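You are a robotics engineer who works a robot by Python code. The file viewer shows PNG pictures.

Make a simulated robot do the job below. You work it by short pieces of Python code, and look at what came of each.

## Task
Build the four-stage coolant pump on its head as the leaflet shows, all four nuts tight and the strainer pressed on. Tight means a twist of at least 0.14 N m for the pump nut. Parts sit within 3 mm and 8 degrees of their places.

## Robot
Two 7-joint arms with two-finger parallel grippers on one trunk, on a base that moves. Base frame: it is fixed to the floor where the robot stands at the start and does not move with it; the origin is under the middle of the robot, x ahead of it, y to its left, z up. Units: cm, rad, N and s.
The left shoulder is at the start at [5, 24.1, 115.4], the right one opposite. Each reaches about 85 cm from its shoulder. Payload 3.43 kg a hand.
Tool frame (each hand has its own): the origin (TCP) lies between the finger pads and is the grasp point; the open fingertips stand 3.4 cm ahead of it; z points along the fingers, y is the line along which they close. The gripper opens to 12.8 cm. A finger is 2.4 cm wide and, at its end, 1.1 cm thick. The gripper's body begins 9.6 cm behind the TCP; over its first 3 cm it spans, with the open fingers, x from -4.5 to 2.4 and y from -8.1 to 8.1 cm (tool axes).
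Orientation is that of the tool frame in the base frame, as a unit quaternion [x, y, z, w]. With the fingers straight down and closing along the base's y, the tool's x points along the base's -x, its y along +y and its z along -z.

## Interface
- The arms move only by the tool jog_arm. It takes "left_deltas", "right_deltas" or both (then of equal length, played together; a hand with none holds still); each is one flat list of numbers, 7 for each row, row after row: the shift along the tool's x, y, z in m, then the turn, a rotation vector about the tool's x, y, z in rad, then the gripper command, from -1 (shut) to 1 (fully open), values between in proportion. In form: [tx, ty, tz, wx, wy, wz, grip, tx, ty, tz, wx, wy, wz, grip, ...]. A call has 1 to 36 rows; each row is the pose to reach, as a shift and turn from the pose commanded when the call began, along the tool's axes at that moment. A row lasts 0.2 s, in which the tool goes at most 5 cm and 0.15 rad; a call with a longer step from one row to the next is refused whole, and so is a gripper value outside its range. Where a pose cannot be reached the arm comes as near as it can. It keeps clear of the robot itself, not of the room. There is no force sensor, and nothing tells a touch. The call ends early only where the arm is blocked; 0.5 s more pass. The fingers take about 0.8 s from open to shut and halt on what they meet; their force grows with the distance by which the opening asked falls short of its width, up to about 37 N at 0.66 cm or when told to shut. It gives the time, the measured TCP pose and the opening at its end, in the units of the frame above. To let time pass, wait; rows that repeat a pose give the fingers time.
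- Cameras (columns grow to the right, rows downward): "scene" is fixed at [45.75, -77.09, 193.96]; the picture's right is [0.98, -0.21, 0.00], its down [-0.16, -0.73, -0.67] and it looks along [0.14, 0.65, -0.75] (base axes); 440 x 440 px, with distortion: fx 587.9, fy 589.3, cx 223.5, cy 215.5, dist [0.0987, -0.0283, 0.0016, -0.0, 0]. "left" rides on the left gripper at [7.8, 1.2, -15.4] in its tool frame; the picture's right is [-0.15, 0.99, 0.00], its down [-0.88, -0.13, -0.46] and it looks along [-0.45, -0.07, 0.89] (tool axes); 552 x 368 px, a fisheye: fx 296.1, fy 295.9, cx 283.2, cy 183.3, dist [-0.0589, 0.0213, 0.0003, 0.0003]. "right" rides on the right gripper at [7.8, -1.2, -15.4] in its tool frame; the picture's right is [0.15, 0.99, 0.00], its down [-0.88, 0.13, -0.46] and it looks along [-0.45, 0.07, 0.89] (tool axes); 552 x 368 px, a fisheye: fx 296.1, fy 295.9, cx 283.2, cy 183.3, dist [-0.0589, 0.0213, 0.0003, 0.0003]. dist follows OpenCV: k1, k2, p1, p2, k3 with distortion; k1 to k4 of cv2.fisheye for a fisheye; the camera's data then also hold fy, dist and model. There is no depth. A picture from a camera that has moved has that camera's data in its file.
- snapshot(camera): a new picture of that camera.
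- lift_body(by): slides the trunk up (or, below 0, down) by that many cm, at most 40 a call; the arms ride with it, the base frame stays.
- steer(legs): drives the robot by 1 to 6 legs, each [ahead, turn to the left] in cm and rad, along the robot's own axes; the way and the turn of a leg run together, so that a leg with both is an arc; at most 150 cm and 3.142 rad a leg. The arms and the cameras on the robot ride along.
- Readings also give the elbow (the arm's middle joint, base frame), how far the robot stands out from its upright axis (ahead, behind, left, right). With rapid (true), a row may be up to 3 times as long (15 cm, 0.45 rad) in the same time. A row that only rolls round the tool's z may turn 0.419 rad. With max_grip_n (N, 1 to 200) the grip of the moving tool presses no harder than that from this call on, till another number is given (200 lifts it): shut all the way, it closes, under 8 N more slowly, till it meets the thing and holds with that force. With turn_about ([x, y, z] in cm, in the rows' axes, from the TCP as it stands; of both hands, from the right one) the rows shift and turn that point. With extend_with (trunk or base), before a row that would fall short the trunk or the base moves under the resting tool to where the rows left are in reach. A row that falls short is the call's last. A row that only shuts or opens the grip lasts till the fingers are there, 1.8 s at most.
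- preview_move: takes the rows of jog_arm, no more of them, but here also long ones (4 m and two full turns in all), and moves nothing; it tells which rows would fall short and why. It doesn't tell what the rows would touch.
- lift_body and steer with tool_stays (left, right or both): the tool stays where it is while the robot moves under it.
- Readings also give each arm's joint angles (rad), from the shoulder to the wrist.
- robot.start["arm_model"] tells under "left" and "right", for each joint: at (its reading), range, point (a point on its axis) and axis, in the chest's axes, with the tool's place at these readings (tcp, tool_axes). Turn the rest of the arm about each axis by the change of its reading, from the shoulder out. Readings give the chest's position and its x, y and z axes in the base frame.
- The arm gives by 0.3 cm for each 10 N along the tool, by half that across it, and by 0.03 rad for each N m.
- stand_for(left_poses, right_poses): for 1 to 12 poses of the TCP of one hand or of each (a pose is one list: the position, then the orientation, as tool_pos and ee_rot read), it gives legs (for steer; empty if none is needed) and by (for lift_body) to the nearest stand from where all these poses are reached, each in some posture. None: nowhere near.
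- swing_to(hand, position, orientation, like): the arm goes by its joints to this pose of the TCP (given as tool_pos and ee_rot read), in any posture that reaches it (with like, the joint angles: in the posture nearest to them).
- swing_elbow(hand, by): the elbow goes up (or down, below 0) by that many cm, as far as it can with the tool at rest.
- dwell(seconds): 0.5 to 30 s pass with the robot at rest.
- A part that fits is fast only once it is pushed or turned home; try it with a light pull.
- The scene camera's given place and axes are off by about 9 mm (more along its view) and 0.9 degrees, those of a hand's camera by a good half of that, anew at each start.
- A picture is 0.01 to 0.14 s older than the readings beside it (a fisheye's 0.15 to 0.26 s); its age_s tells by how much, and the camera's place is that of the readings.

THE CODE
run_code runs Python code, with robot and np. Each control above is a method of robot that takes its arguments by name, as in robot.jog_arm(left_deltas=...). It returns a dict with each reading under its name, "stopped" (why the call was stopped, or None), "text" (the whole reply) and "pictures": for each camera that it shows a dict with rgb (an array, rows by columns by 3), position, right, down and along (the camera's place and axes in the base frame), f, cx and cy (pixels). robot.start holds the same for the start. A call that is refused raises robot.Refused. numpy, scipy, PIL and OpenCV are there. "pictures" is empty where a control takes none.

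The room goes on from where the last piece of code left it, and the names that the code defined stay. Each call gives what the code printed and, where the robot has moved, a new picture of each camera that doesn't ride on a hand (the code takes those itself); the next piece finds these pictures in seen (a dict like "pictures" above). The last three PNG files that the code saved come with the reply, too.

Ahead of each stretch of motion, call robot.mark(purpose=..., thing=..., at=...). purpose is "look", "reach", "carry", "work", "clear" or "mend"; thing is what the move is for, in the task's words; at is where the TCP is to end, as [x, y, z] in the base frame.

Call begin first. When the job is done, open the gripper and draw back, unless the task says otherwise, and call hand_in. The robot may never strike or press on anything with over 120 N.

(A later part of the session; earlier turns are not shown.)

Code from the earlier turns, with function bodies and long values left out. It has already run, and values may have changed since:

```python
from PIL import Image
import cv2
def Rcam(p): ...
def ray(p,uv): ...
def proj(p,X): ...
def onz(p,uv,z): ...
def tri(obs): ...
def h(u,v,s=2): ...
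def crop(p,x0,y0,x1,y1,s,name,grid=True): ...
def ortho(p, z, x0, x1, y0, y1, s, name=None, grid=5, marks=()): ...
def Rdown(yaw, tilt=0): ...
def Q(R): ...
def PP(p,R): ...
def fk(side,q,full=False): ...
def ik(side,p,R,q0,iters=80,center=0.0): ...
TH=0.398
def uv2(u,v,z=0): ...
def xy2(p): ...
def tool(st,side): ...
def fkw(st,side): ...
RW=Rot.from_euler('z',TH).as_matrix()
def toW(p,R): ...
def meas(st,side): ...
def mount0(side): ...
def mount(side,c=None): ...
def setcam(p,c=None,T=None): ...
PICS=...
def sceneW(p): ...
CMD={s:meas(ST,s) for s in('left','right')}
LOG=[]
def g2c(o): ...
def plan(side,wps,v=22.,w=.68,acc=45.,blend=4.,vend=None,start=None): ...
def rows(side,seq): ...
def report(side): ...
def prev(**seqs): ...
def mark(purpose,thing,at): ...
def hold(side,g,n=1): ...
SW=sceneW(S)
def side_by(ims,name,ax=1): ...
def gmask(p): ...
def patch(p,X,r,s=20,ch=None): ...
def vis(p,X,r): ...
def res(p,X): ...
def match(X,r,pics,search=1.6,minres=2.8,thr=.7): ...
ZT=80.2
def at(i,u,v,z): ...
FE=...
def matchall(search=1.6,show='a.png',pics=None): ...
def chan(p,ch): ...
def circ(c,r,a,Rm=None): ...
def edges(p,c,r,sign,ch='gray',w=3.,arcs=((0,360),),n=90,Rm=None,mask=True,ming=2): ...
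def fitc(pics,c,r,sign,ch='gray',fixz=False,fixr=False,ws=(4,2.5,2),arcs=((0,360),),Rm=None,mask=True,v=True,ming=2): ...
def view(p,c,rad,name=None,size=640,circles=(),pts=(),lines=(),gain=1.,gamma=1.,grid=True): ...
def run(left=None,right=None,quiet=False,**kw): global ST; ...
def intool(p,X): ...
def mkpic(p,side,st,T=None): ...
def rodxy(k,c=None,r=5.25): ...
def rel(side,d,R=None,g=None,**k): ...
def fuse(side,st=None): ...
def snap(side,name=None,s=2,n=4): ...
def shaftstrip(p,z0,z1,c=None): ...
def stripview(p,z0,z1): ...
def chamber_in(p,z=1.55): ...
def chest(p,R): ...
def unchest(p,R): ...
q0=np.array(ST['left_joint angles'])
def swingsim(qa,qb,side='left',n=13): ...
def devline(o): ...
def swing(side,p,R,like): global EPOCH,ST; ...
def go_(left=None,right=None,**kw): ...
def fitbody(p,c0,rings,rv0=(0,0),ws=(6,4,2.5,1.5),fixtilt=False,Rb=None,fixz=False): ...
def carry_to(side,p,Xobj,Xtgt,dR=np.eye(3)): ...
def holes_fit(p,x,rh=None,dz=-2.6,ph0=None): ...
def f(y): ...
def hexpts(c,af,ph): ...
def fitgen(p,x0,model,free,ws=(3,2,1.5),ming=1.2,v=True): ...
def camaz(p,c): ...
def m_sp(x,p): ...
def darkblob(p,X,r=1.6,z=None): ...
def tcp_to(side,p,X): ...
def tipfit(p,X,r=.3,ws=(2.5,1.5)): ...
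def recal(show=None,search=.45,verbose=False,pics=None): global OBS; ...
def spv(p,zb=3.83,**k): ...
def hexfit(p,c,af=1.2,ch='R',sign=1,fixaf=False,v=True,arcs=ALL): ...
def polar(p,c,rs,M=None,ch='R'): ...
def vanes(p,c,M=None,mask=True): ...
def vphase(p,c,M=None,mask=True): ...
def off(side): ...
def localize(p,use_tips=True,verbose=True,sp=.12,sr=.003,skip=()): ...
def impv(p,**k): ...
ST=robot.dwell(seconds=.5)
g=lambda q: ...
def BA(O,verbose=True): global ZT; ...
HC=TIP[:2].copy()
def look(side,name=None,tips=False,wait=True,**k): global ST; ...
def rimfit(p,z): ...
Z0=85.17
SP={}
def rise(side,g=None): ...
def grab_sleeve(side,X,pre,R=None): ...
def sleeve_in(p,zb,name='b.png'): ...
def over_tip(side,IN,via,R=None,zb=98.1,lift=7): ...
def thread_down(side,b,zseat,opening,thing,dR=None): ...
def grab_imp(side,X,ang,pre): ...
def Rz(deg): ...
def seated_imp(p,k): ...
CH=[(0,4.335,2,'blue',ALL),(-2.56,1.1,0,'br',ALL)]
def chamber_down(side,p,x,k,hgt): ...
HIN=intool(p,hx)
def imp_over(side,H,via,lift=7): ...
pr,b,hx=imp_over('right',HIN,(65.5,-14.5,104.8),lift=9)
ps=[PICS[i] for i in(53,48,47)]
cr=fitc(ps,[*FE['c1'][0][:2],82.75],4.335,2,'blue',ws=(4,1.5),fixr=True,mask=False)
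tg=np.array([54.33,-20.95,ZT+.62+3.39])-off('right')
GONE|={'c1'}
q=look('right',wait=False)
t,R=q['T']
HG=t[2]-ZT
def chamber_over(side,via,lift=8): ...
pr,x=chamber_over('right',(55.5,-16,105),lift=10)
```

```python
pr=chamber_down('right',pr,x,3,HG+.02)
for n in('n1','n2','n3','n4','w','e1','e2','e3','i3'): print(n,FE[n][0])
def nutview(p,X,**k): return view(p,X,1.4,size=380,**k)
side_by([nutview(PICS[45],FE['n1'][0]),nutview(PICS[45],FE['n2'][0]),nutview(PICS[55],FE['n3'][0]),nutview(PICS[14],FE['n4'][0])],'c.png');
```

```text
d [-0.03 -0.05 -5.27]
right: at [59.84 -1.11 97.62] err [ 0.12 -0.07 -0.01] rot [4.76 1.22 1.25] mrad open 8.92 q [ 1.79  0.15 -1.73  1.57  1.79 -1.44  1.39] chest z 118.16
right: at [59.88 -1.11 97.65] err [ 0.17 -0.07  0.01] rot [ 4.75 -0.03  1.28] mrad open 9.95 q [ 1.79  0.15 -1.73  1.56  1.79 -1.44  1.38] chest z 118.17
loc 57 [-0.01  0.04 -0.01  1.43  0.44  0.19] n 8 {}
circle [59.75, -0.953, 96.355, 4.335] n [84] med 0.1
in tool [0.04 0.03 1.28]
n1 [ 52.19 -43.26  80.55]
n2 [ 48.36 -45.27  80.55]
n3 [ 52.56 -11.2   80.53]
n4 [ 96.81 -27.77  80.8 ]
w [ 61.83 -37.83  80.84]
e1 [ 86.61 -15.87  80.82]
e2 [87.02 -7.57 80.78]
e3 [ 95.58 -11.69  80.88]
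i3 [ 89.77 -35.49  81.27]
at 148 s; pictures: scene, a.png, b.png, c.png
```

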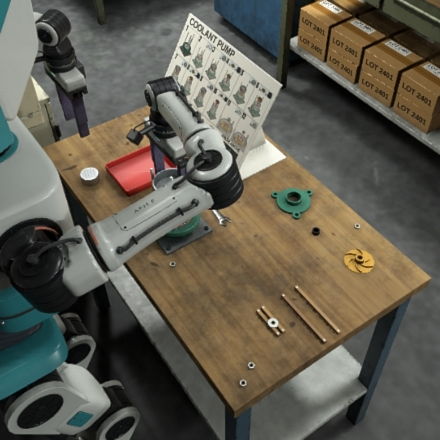

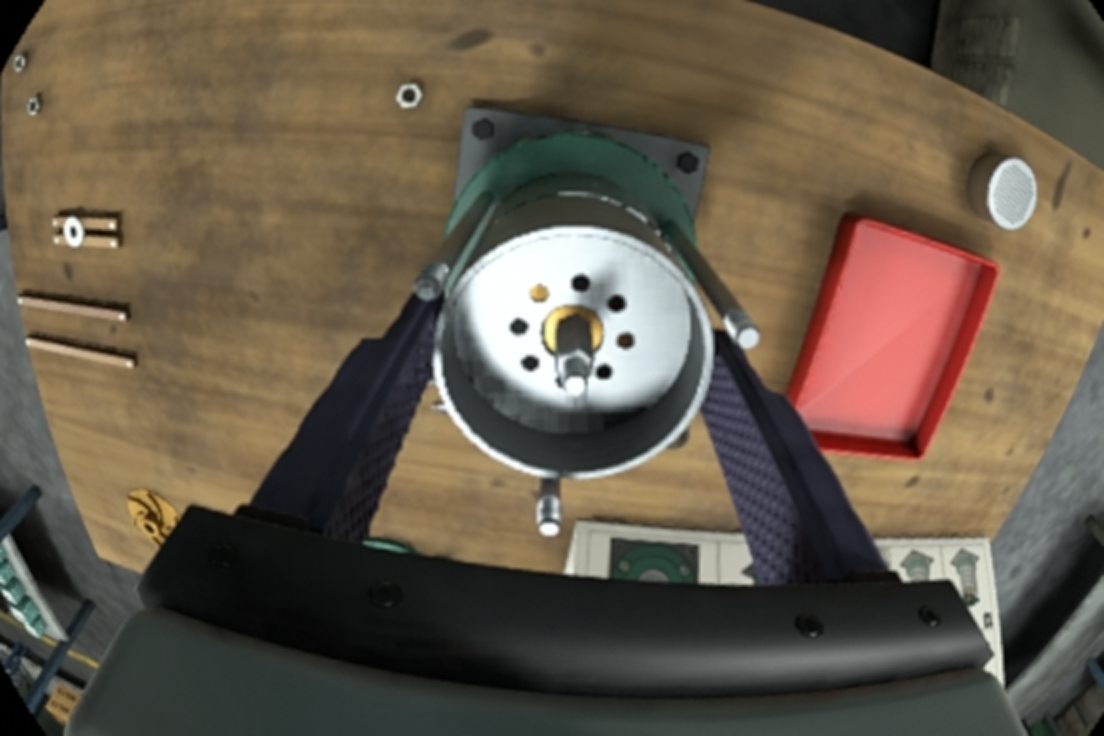

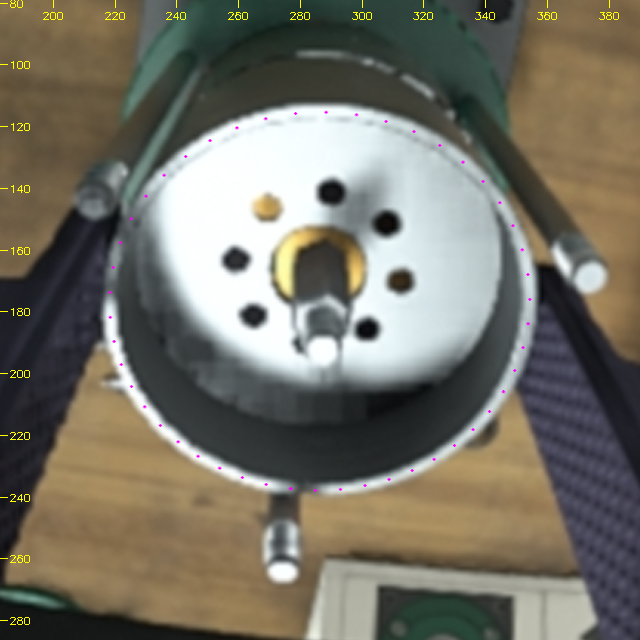

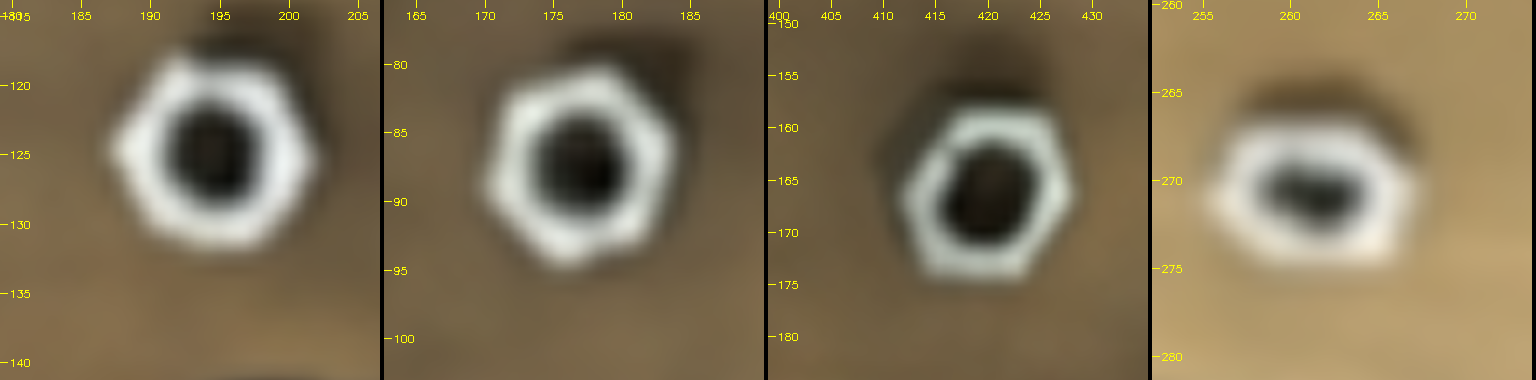

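```python
def PW(p,yaw=0,tilt=0): return PP(RW@np.array(p,float),RW@Rdown(np.radians(yaw),tilt))
def stand(right=None,left=None):
    kw={}
    if right: kw['right_poses']=right
    if left: kw['left_poses']=left
    r=robot.stand_for(**kw)
    if r['legs'] is None: return None
    x,y,th=ST['robot x, y, heading']
    for a,t in r['legs']:
        x+=a*np.cos(th+t/2); y+=a*np.sin(th+t/2); th+=t
    return r['legs'],r['by'],np.round(xy2([x,y]),1).tolist(),round(np.degrees(th-TH))
print(ST['robot x, y, heading'],ST['stands out'],ST['trunk travel left (down, up)'])
far=[PW((87.3,-23.4,83.8)),PW((89.9,-36.2,84.3),-26),PW((89.7,-11.8,84.5))]; hd_=[PW((*HC,104)),PW((*HC,97))]
print('sp',stand(far[:1]+hd_)); print('far',stand(far+hd_)); print('nut',stand([PW((96.8,-27.8,83.5))]))
for u in(90,92,93,94,95,96): print(u,stand([PW((u,-27.8,83.5))]))
for u in(76,78,80,82,84): print('both',u,stand([PW((u,-27.5,84))],[PW((u,20.7,84))]))
sc=snap('scene'); crop(sc,0,250,200,440,5,'a.png')
crop(PICS[45],330,0,552,110,5,'b.png'); crop(PICS[29],0,0,220,100,5,'c.png')
```

```text
[17.3, 3.47, 0.397] [47.2, 28.0, 60.0, 32.3] [-35.3, 4.8]
sp ([[0.0, 1.047]], -10.0, [17.3, -3.5], 60)
far ([[0.0, -1.571], [7.5, 0.0], [0.0, 2.618]], -10.0, [17.3, -11.0], 60)
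nut ([[112.5, 0.0]], 0.0, [129.8, -3.6], 0)
90 ([[0.0, -1.571], [15.0, 0.0], [0.0, 2.618]], -10.0, [17.3, -18.5], 60)
92 ([[0.0, -1.571], [15.0, 0.0], [0.0, 2.618]], -10.0, [17.3, -18.5], 60)
93 ([[0.0, -1.571], [7.5, 0.0], [0.0, 2.618]], -10.0, [17.3, -11.0], 60)
94 ([[0.0, -1.571], [7.5, 0.0], [0.0, 2.618]], -10.0, [17.3, -11.0], 60)
95 ([[112.5, 0.0]], 0.0, [129.8, -3.6], 0)
96 ([[112.5, 0.0]], 0.0, [129.8, -3.6], 0)
both 76 ([], -10.0, [17.3, -3.5], 0)
both 78 ([], -10.0, [17.3, -3.5], 0)
both 80 ([], -10.0, [17.3, -3.5], 0)
both 82 ([[112.5, 0.0]], -10.0, [129.8, -3.6], 0)
both 84 ([[112.5, 0.0]], -10.0, [129.8, -3.6], 0)
at 148 s; pictures: scene, a.png, b.png, c.png
```

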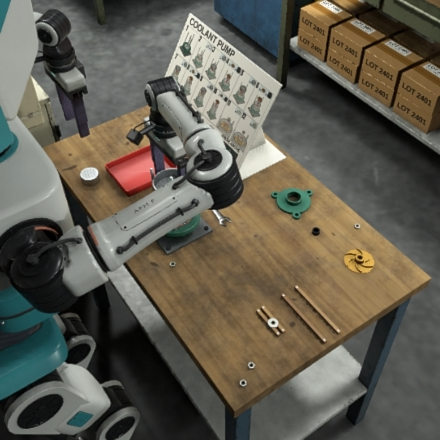

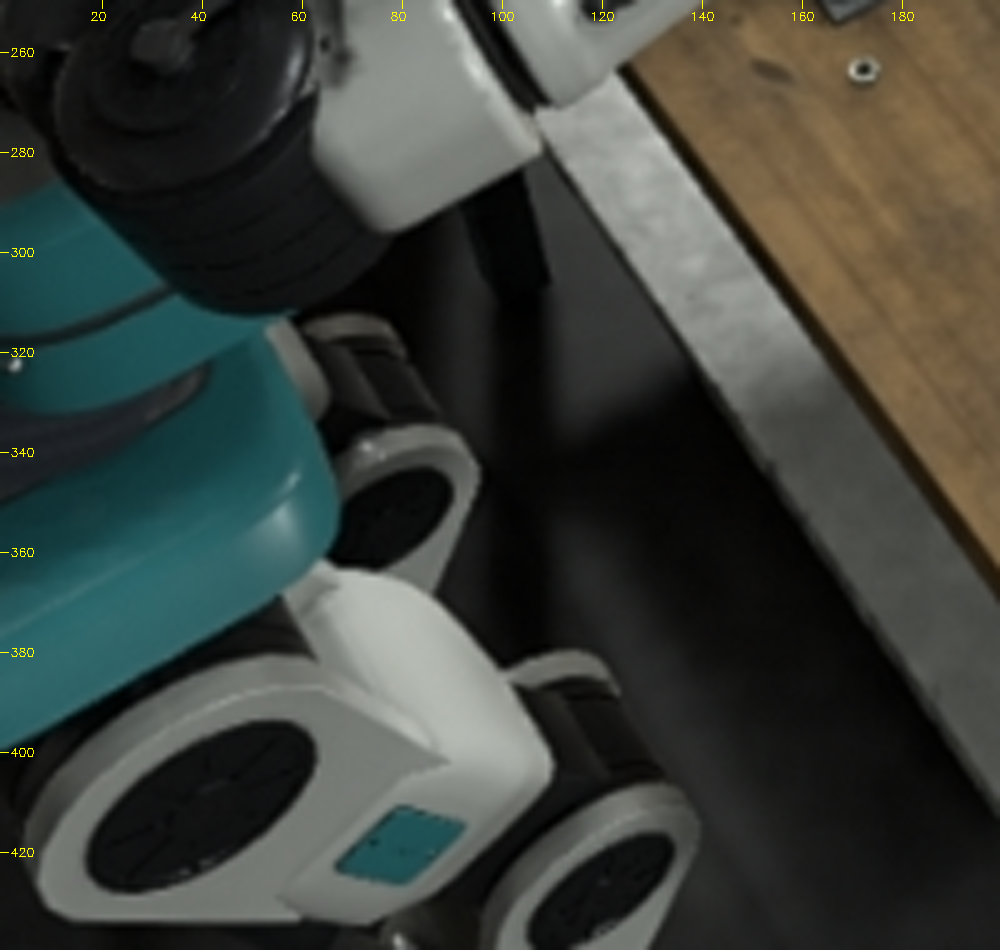

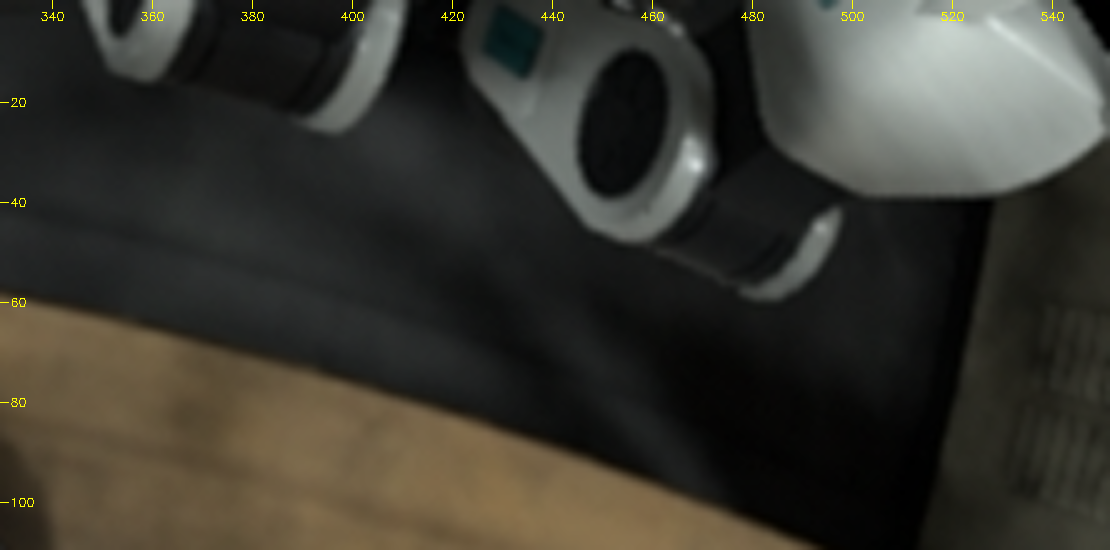

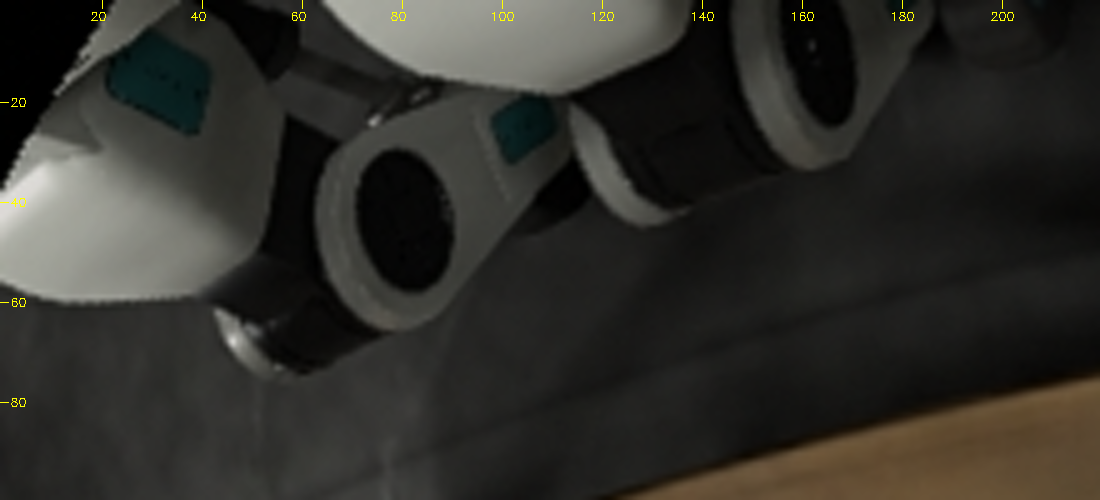

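```python
print('shelf corner',*tri([(SW,h(197,515)),(PICS[1],h(891,145))]))
print('shelf corner2',*tri([(SW,h(445,868)),(PICS[1],h(466,243))]))
print('left knee disc (inner)',*tri([(sc,(77.5,353)),(PICS[45],(454,24))]))
print('right knee top front',*tri([(sc,(137,413)),(PICS[45],(357,16)),(PICS[29],(55,74))]))
print('thigh',*tri([(sc,(109,403)),(PICS[29],(20,59))]))
# machine at the left: corner of its upper body in two hand pictures
print('machine corner',*tri([(PICS[29],h(814,208)),(PICS[35],h(911,266))]))
print('machine corner2',*tri([(PICS[29],h(857,234)),(PICS[35],h(994,317))]))
print('machine foot',*tri([(PICS[29],h(757,164)),(PICS[35],h(772,168))]))
print(RW.T@np.array(ST['left_elbow']),RW.T@np.array(ST['right_elbow']))
def chestB(p,R,st):
    u0,v0,ph,zc=st; C=Rz(ph); return C.T@(np.array(p,float)-[u0,v0,zc]),C.T@R
def reach(side,st,poses,q0):
    q=np.array(q0,float); out=[]
    for nm,p,yaw in poses:
        q1,e1,e2=ik(side,*chestB(p,Rdown(np.radians(yaw)),st),q0); out.append((nm,round(e1,2),np.round(q1,2).tolist()))
    return out
qr=[1.7,.5,-1.8,1.3,1.7,-1.4,.7]
for st in((21,-3.2,22,114),(21,-3.2,55,112)):
    print(st)
    for o in reach('right',st,[('sp4',(87.3,-23.4,83.8),0),('i3',(89.9,-36.2,84.3),-26),('cover',(89.7,-11.8,84.5),0),('head',(*HC,103),0),('head',(*HC,100),0),('w',(61.8,-38,83.8),90),('n1',(52.2,-43.3,83.5),0),('n2',(48.4,-45.3,83.5),0),('n3',(52.5,-11,83.5),0),('n4',(96.8,-27.8,83.5),0)],qr): print('  ',o)
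```

```text
shelf corner [52.4  49.53 18.08] [array([ 1.2, -0.5]), array([-0., -1.])]
shelf corner2 [ 47.17 -41.18  48.56] [array([ 6.1, -4.8]), array([-1.3, -5.7])]
left knee disc (inner) [26.36  4.43 40.88] [array([-0.6, -1.1]), array([-1.3, -0.4])]
right knee top front [ 32.11 -21.72  43.36] [array([ 1.7, -3.5]), array([-2.4, -4.7]), array([1.3, 0.2])]
thigh [ 25.45 -21.9   56.21] [array([ 0.3, -0.1]), array([-0. , -0.3])]
machine corner [47.93 49.86 85.95] [array([-0.2,  0.3]), array([ 0.2, -0.4])]
machine corner2 [47.95 49.98 89.85] [array([ 0.3, -0.7]), array([-0.5,  1. ])]
machine foot [55.38 66.39 23.96] [array([ 0., -0.]), array([-0.,  0.])]
[ 30.98  50.65 121.89] [ 52.37 -30.12 124.53]
(21, -3.2, 22, 114)
   ('sp4', np.float64(0.0), [1.61, 0.93, -1.88, 1.17, 1.7, -1.33, 0.6])
   ('i3', np.float64(0.0), [1.6, 1.02, -1.89, 0.87, 1.77, -1.36, 0.67])
   ('cover', np.float64(0.0), [1.58, 0.6, -1.84, 0.91, 1.74, -1.37, 0.67])
   ('head', np.float64(0.0), [2.03, 0.65, -1.67, 2.01, 1.98, -1.59, 1.73])
   ('head', np.float64(0.0), [1.98, 0.65, -1.7, 2.05, 1.91, -1.53, 1.75])
   ('w', np.float64(0.0), [1.73, 1.94, -1.93, 2.2, 1.4, -1.44, -0.91])
   ('n1', np.float64(0.0), [1.71, 2.38, -1.9, 2.35, 1.33, -1.48, 0.38])
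   ('n2', np.float64(0.0), [1.67, 2.55, -1.88, 2.38, 1.33, -1.46, 0.24])
   ('n3', np.float64(0.0), [1.68, 0.93, -2.01, 2.5, 1.32, -1.31, 1.97])
   ('n4', np.float64(1.47), [1.51, 0.62, -1.9, 0.36, 1.91, -1.38, 0.11])
(21, -3.2, 55, 112)
   ('sp4', np.float64(0.0), [1.86, 2.01, -1.86, 1.61, 1.45, -1.55, 0.58])
   ('i3', np.float64(0.0), [1.88, 2.05, -1.78, 1.24, 1.42, -1.59, 0.61])
   ('cover', np.float64(0.0), [1.84, 1.7, -1.92, 1.56, 1.54, -1.48, 0.82])
   ('head', np.float64(0.0), [2.3, 1.44, -1.65, 2.44, 2.14, -1.9, 2.05])
   ('head', np.float64(0.0), [2.24, 1.48, -1.69, 2.49, 2.05, -1.84, 2.03])
   ('w', np.float64(0.0), [0.33, 2.57, -1.98, 2.2, 2.85, -0.31, -2.25])
   ('n1', np.float64(1.99), [0.47, 2.57, -2.32, 2.16, 2.86, -0.26, -0.95])
   ('n2', np.float64(0.0), [0.03, 2.13, -2.57, 2.13, 1.3, 0.8, 0.67])
   ('n3', np.float64(7.83), [0.91, 1.9, -1.43, 2.51, 1.5, -1.16, 1.56])
   ('n4', np.float64(0.0), [1.87, 1.73, -1.96, 1.0, 1.59, -1.46, 0.24])
at 148 s; pictures: none, as the robot has not moved
```

```python
for uv in(h(52,136),h(63,152),h(100,215),h(0,78)):
    d=ray(SW,uv)[0]; print([np.round(SW['position']+d*(v-SW['position'][1])/d[1],0).tolist() for v in(50,60,70,80)])
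side_by([cv2.resize(PICS[i]['rgb'][0:240,340:552],None,fx=2.4,fy=2.4,interpolation=cv2.INTER_CUBIC) for i in(2,29,35)],'a.png')
crop(SW,0,20,110,270,4,'b.png')
```

```text
[[46.0, 50.0, 103.0], [49.0, 60.0, 96.0], [51.0, 70.0, 90.0], [54.0, 80.0, 83.0]]
[[47.0, 50.0, 100.0], [50.0, 60.0, 93.0], [52.0, 70.0, 87.0], [55.0, 80.0, 80.0]]
[[49.0, 50.0, 89.0], [52.0, 60.0, 81.0], [55.0, 70.0, 74.0], [58.0, 80.0, 66.0]]
[[42.0, 50.0, 113.0], [44.0, 60.0, 107.0], [47.0, 70.0, 101.0], [49.0, 80.0, 95.0]]
at 148 s; pictures: a.png, b.png
```

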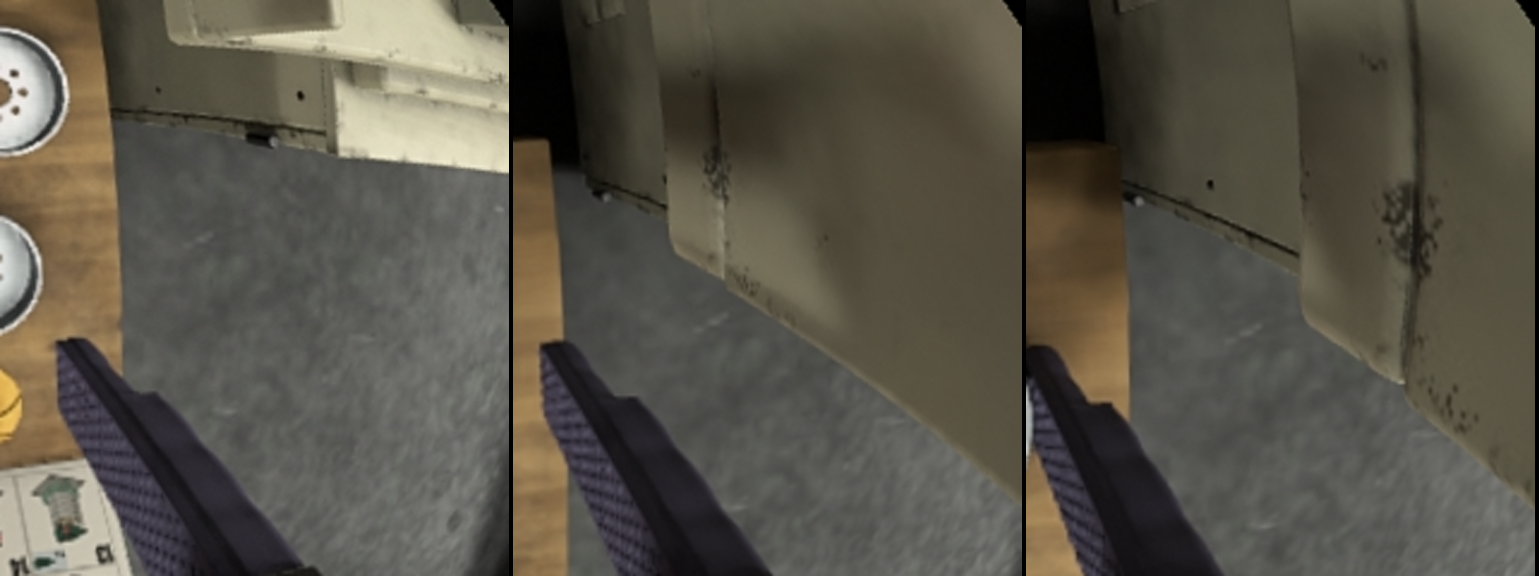

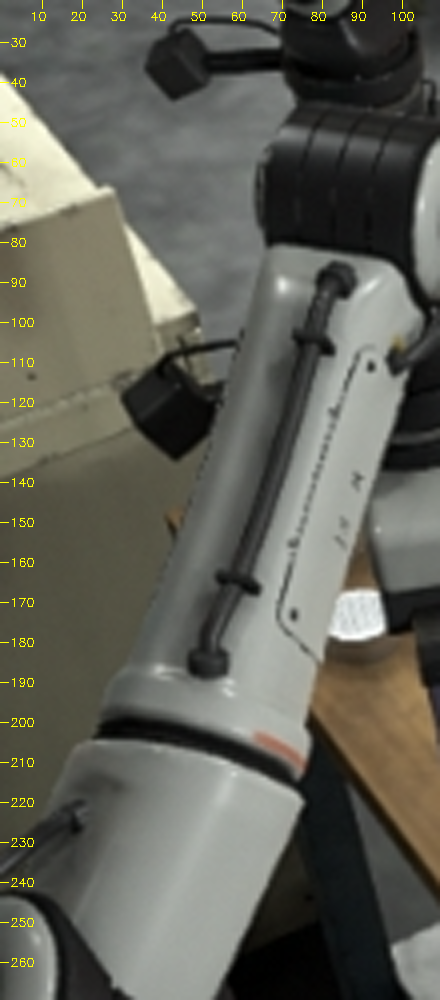

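```python
o=swingsim(q0,np.array([2.15,1.37,-1.72,2.02,1.87,-1.9,.7])); print('earlier swing (joint-linear guess)\n',o)
mark('reach','the fourth sleeve',(87.3,-23.4,83.9))
go_(right=plan('right',rise('right',10.)+[((76,-20,102),None,4.)],blend=3),max_grip_n=200)
def drive(legs,stays='both'):
    global ST
    r=robot.steer(legs=legs,tool_stays=stays) if stays else robot.steer(legs=legs); ST=r
    print(r['stopped'],[l for l in r['text'].split('\n') if not l.startswith(('left_','right_','chest axes'))])
    x,y,th=r['robot x, y, heading']; print('stand',xy2([x,y]),np.degrees(th-TH))
    for s in('left','right'): report(s)
drive([[3.6,0.35]])
```

```text
earlier swing (joint-linear guess)
 [[ 60.79   9.39 107.61   0.07]
 [ 62.41  18.66 111.16  11.06]
 [ 61.63  27.69 114.96  17.79]
 [ 58.77  35.58 117.6   20.06]
 [ 54.89  41.6  118.26  18.39]
 [ 51.27  45.37 116.92  13.89]
 [ 48.83  46.81 114.25   8.2 ]
 [ 47.93  46.19 111.22   4.58]
 [ 48.33  44.02 108.73   6.79]
 [ 49.45  41.01 107.28   9.26]
 [ 50.67  37.93 106.95   9.19]
 [ 51.6   35.46 107.54   6.05]
 [ 52.05  34.15 108.86   0.41]]
right: at [ 76.07 -20.03 101.9 ] err [ 0.07 -0.03 -0.1 ] rot [ 1.01 -4.83  3.46] mrad open 4.55 q [ 1.77  0.37 -1.72  1.04  1.77 -1.6   0.66] chest z 118.44
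None ['t: 154.6', 'trunk travel left (down, up): [-35.1, 5.0]', 'robot x, y, heading: [20.0, 5.94, 0.75]', 'stands out: [51.0, 28.0, 51.9, 57.1]', 'chest position: [19.88, 5.49, 117.96]']
stand [20.74 -2.28] 20.168114388604977
left: at [ 49.67  27.18 102.01] err [-0.15  0.12  0.01] rot [ 1.31  2.15 -1.33] mrad open 6.99 q [ 1.93  0.83 -1.72  2.09  1.84 -1.56  0.88] chest z 117.96
right: at [ 76.03 -19.92 102.05] err [0.03 0.08 0.05] rot [ 1.91 -3.56 -2.29] mrad open 4.01 q [ 1.91  1.08 -1.78  1.7   1.74 -1.64  0.96] chest z 117.96
at 155 s; pictures: scene
```

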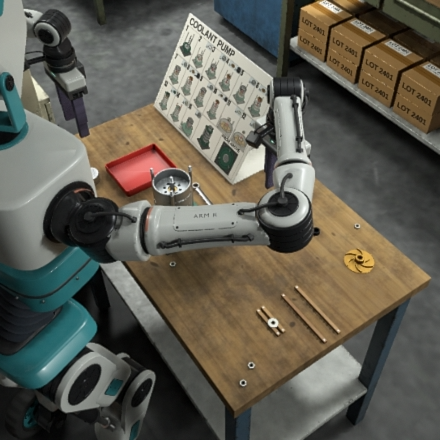

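```python
def rebase():
    LOG[:]=[]
    for s in('left','right'): CMD[s]=(meas(ST,s)[0],CMD[s][1])
rebase()
pr=look('right','a.png')
b=SP['sp4']; SP['sp4']=fitgen([pr,PICS[14]],[b[0],b[1],ZT,1.0,1.0,.7],m_sp,[0,1],ws=(2,1.5))[:3]
for i in(6,pr['id']):
    q=PICS[i]; hx=hexfit(q,[89.87,-36.2,ZT+1.67]); print(vphase(q,[hx[0],hx[1],ZT+.47])-2.5)
view(pr,SP['sp4']+[0,0,.6],2.5,'b.png',size=400,gain=1.5,circles=[[*SP['sp4'],.95],[*(SP['sp4']+[0,0,1.15]),.95]]);
```

```text
loc 58 [ 0.03 -0.02 -0.02 -1.86 -1.26 -0.46] n 7 {}
fit [87.423, -23.341, 79.949, 1.0, 1.0, 0.7] n [38, 38, 2, 24] med 0.39
hex [89.827, -36.226, 1.157] corner -26.5 n 90 med 0.013
-26.560880476775086
hex [89.851, -36.163, 1.113] corner -22.1 n 90 med 0.007
-27.35278248273705
at 155 s; pictures: scene, a.png, b.png
```

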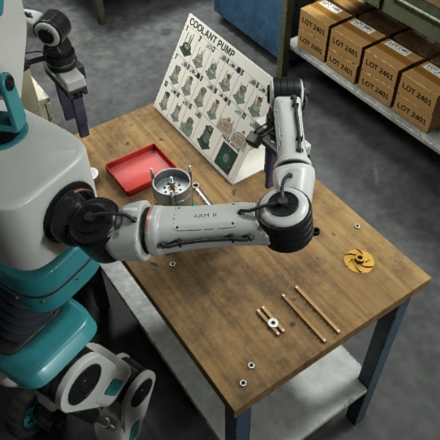

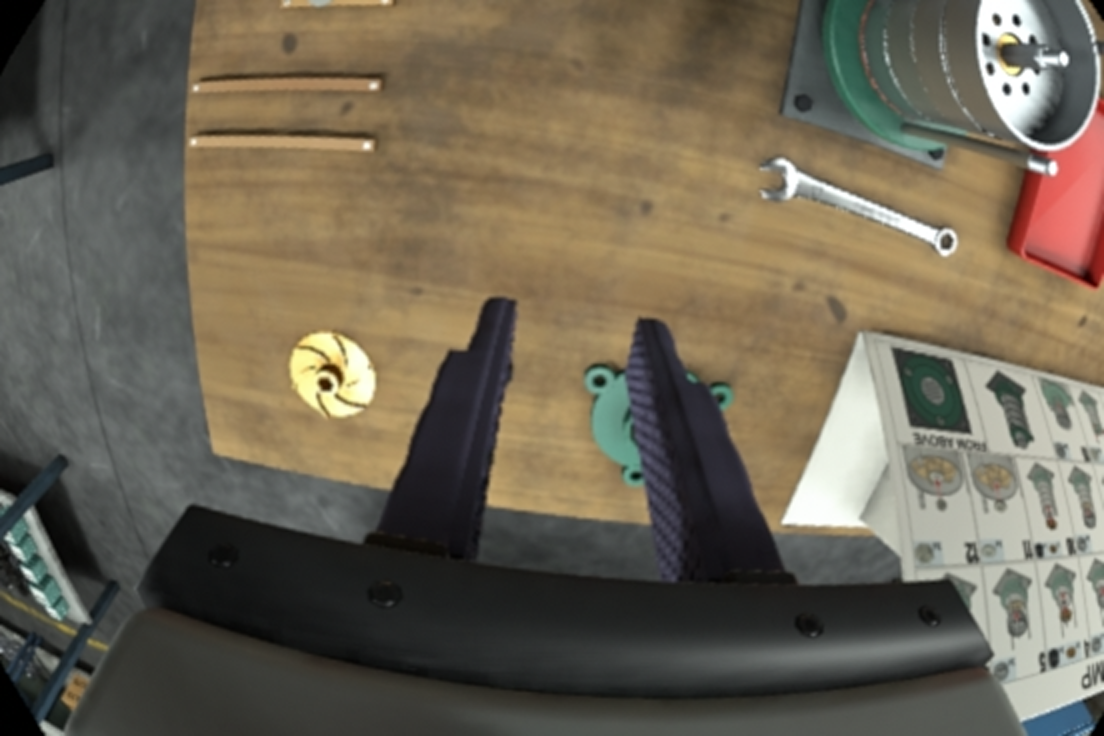

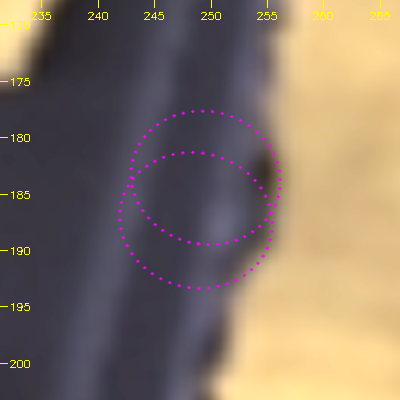

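```python
SP['sp4']=fitgen([PICS[14],PICS[53],PICS[23]],[87.3,-23.37,ZT,1.05,.97,.7],m_sp,[0,1],ws=(2,1.5))[:3]
SIN,pr=grab_sleeve('right',SP['sp4'],[])
Image.fromarray(cv2.resize(pr['rgb'],None,fx=2,fy=2,interpolation=cv2.INTER_CUBIC)).save('a.png')
```

```text
fit [87.417, -23.318, 79.949, 1.05, 0.97, 0.7] n [37, 38, 35, 0] med 0.35
right: at [ 87.57 -23.35  83.89] err [ 0.15 -0.03  0.05] rot [ 4.9  -4.54 -5.19] mrad open 3.81 q [ 1.49  0.84 -1.81  1.04  1.68 -1.28  0.54] chest z 118.04
right: at [ 87.57 -23.36  83.89] err [ 0.15 -0.04  0.05] rot [ 4.08 -5.03 -4.9 ] mrad open 1.91 q [ 1.49  0.84 -1.81  1.04  1.68 -1.28  0.54] chest z 118.04
loc 59 [-0.    0.   -0.05 -1.41 -0.12  3.48] n 3 {'i3': [3.0, 0.5]}
fit [87.423, -23.289, 79.949] n [28, 25, 28] med 0.09
sleeve in tool [0.13 0.05 3.89]
at 159 s; pictures: scene, b.png, a.png
```

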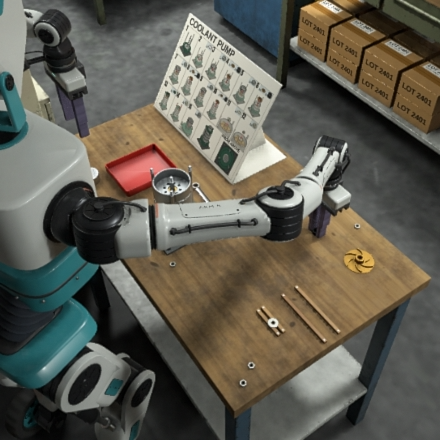

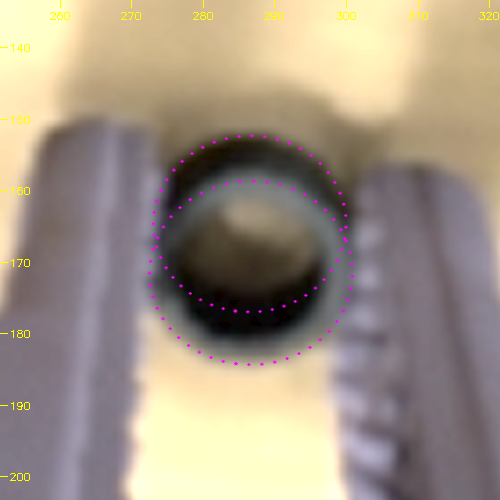

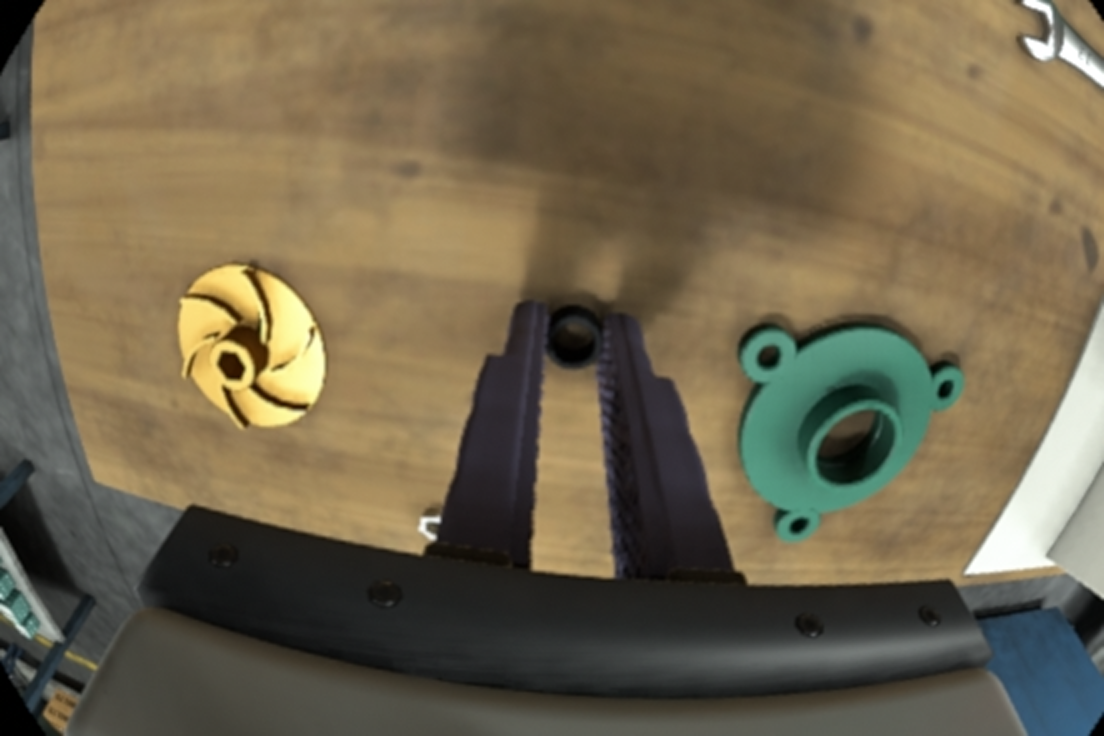

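```python
GONE|={'i3'}
mark('carry','the fourth sleeve',(*HC,97.5))
pr,b=over_tip('right',SIN,(69,-8,104.3))
view(pr,b+[0,0,.6],2.4,'b.png',gain=2,gamma=.7,circles=[[*b,.95],[*(b+[0,0,1.15]),.95]],size=500);
```

```text
right: at [ 59.88  -0.95 101.82] err [ 0.08 -0.01 -0.13] rot [ 1.2  -1.83 -2.02] mrad open 1.91 q [ 1.92  0.63 -1.71  2.03  1.85 -1.51  1.72] chest z 117.99
loc 60 [-0.01 -0.03 -0.1   0.39 -1.05 -0.11] n 11 {'R0': [-0.0, -0.1], 'R1': [-0.1, 0.1], 'R2': [0.1, -0.1]}
held point [59.76 -0.92 97.91] axis [59.77 -0.91]
at 162 s; pictures: scene, a.png, b.png
```

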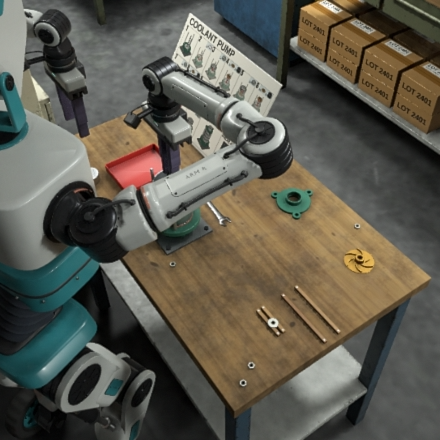

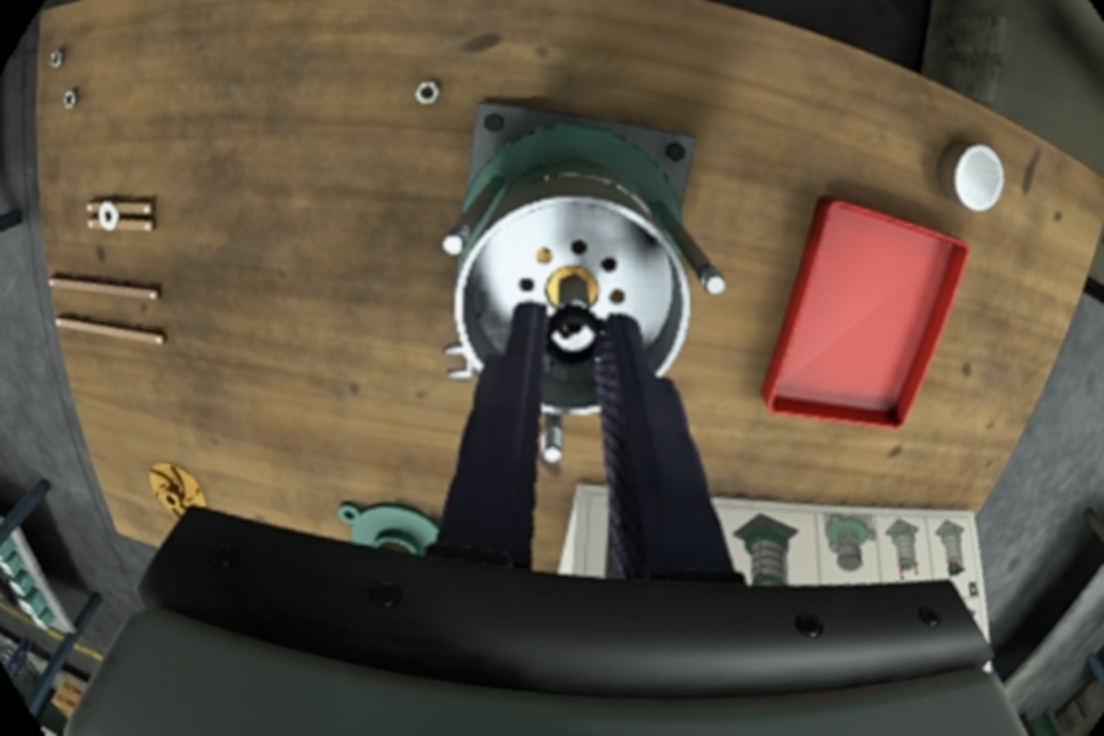

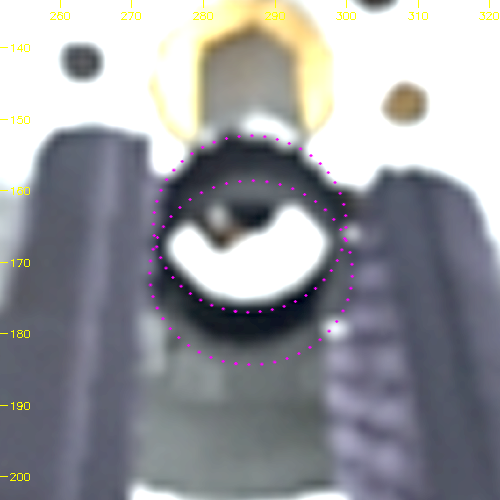

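```python
q=PICS[59]; hx3=hexfit(q,[89.85,-36.2,ZT+1.67]); print(vphase(q,[hx3[0],hx3[1],ZT+.47])-2.5)
pr=thread_down('right',b,Z0+8.4+.03,3.0,'the fourth sleeve')
b=np.array([*HC,Z0+8.4]); view(pr,b+[0,0,.6],2.4,'c.png',gain=2,gamma=.7,circles=[[*b,.95],[*(b+[0,0,1.15]),.95]],size=500)
HIN,pr=grab_imp('right',[89.86,-36.2],-26.6,rise('right',3.))
```

```text
hex [89.878, -36.071, 1.197] corner -27.1 n 90 med 0.007
-26.572154217158143
right: at [59.9  -0.89 97.59] err [ 0.09  0.03 -0.07] rot [ 1.05 -1.7  -1.36] mrad open 1.91 q [ 1.84  0.63 -1.76  2.06  1.75 -1.45  1.75] chest z 117.99
right: at [59.9  -0.89 97.59] err [ 0.09  0.03 -0.07] rot [ 1.05 -1.7  -1.36] mrad open 3.02 q [ 1.84  0.63 -1.76  2.06  1.75 -1.45  1.75] chest z 117.99
loc 61 [ 0.01 -0.07 -0.04  0.3   0.08 -0.14] n 7 {}
right: at [ 89.79 -36.31  84.3 ] err [ 0.03 -0.12  0.01] rot [ 3.66 -4.32 -3.37] mrad open 3.6 q [ 1.47  0.91 -1.84  0.72  1.8  -1.29  0.6 ] chest z 118.05
right: at [ 89.78 -36.28  84.3 ] err [ 0.01 -0.08  0.01] rot [ 3.89 -4.06 -2.43] mrad open 2.1 q [ 1.47  0.91 -1.84  0.73  1.8  -1.29  0.6 ] chest z 118.05
loc 62 [-0.06  0.01 -0.02 -0.14 -0.37  2.31] n 2 {}
hex [89.726, -36.194, 1.186] corner -25.3 n 90 med 0.013
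hub top in tool [0.05 0.02 2.64]
at 170 s; pictures: scene, a.png, c.png, b.png
```

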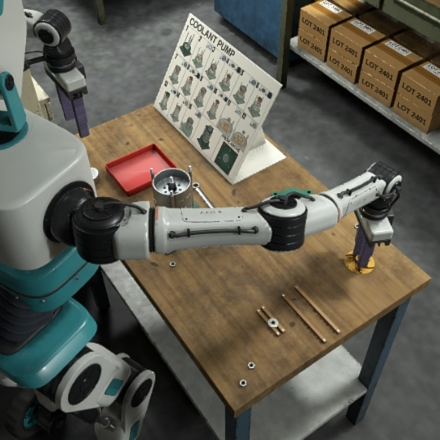

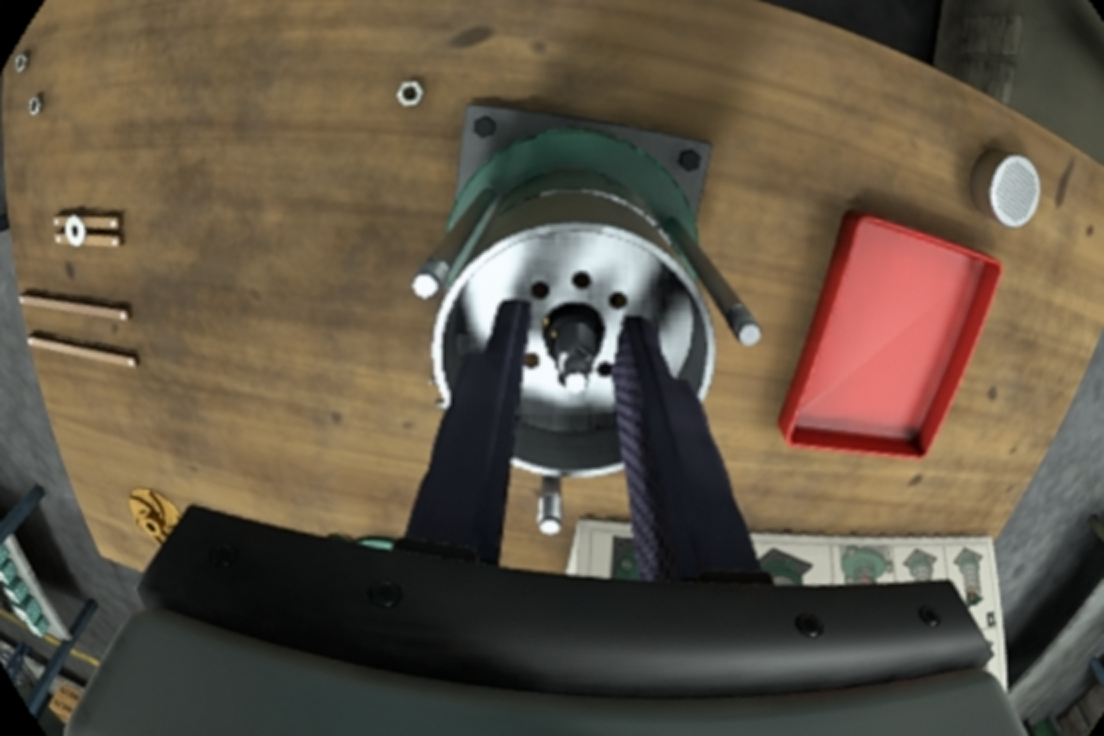

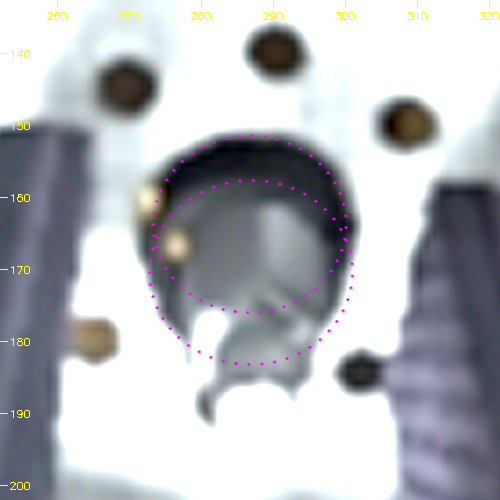

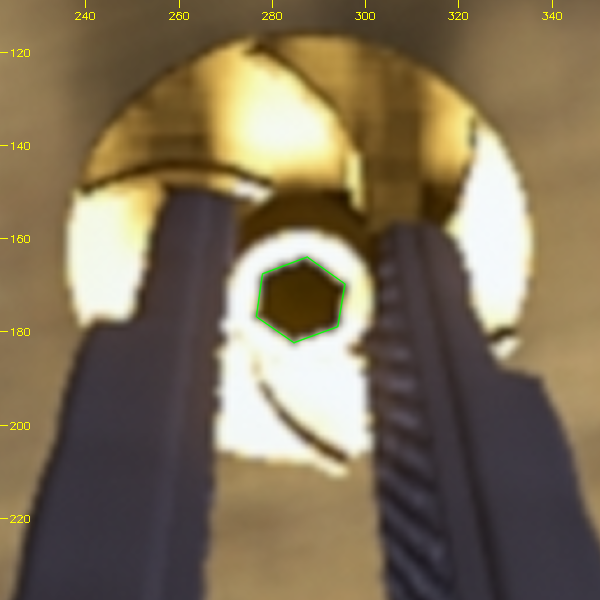

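```python
mark('carry','the fourth impeller',(*HC,99.1))
pr,b,hx=imp_over('right',HIN,(69,-12,104.8))
```

```text
right: at [ 59.82  -0.94 102.44] err [ 0.08 -0.05 -0.04] rot [ 4.19 -1.62 -2.15] mrad open 2.1 q [ 1.94  0.63 -1.71  2.03  1.87 -1.51  1.72] chest z 117.9
loc 63 [ 0.01 -0.02 -0.01  0.83 -1.1   1.84] n 12 {'k2': [0.4, -2.5], 'R0': [0.0, -0.2], 'R1': [0.0, 0.0], 'R2': [-0.1, 0.0]}
held point [59.79 -0.91 98.14] axis [59.77 -0.91]
hex [59.764, -0.918, 1.242] corner -1.4 n 90 med 0.015
hub top in tool [0.08 0.02 2.64]
at 175 s; pictures: scene, a.png, b.png
```

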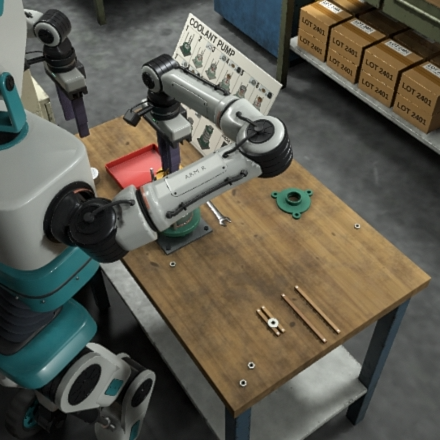

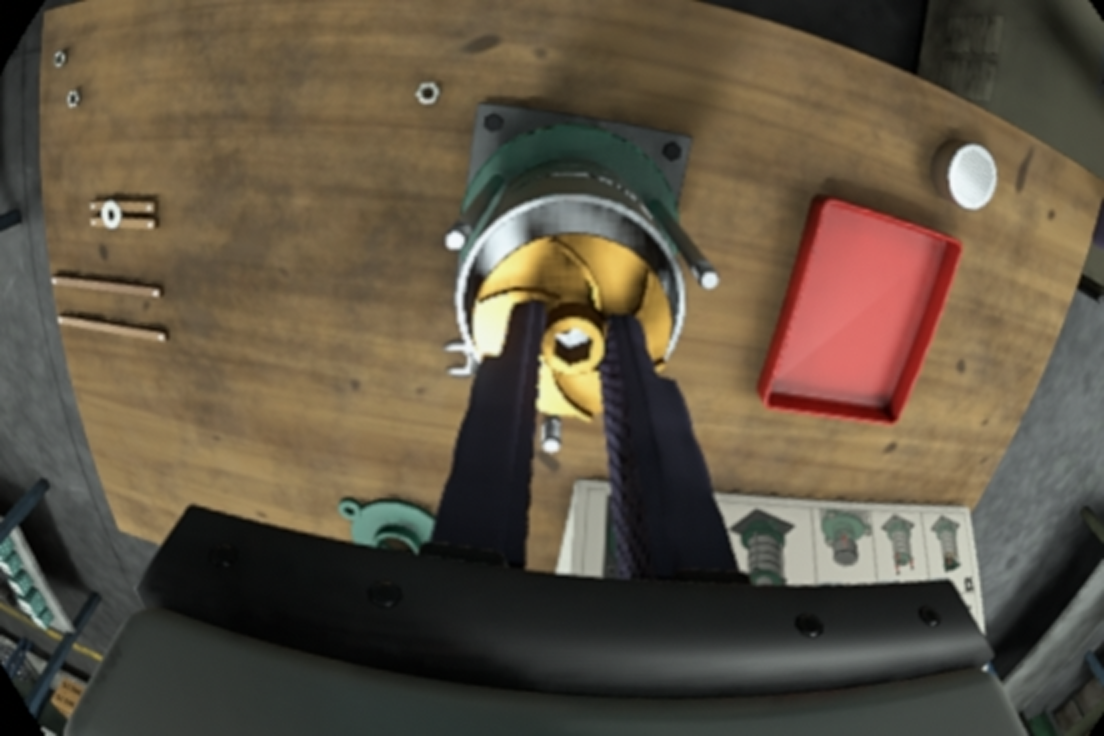

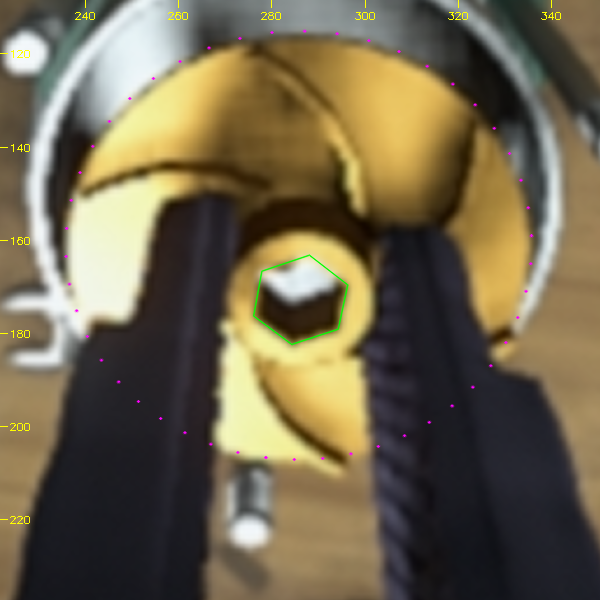

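```python
b[:2]=(b[:2]+hx[:2])/2
pr=thread_down('right',b,Z0+8.4+1.17,3.2,'the fourth impeller')
seated_imp(pr,3)
wx=fitc([PICS[i] for i in(45,28,6,3)][:1]+[PICS[3],PICS[53]],FE['w'][0],1.1,-1,'blue',ws=(2,1.5),mask=False)
side_by([view(PICS[45],wx[:3],4.5,size=560,circles=[wx]),view(PICS[46],wx[:3],4.5,size=560,circles=[wx]),view(PICS[6],wx[:3],4.5,size=560,circles=[wx])],'c.png');
```

```text
right: at [59.8  -0.96 99.07] err [ 0.08 -0.06 -0.04] rot [ 1.48  0.12 -3.32] mrad open 2.1 q [ 1.88  0.63 -1.75  2.05  1.79 -1.46  1.74] chest z 117.91
right: at [59.9  -0.88 98.96] err [ 0.17  0.02 -0.15] rot [ 1.27 -0.41 -2.81] mrad open 3.21 q [ 1.88  0.63 -1.75  2.05  1.79 -1.46  1.74] chest z 117.9
loc 64 [ 0.03  0.04 -0.    1.45 -0.6   1.24] n 8 {}
circle [61.822, -37.906, 80.962, 1.187] n [90, 90, 90] med 0.14
at 177 s; pictures: scene, a.png, b.png, c.png
```

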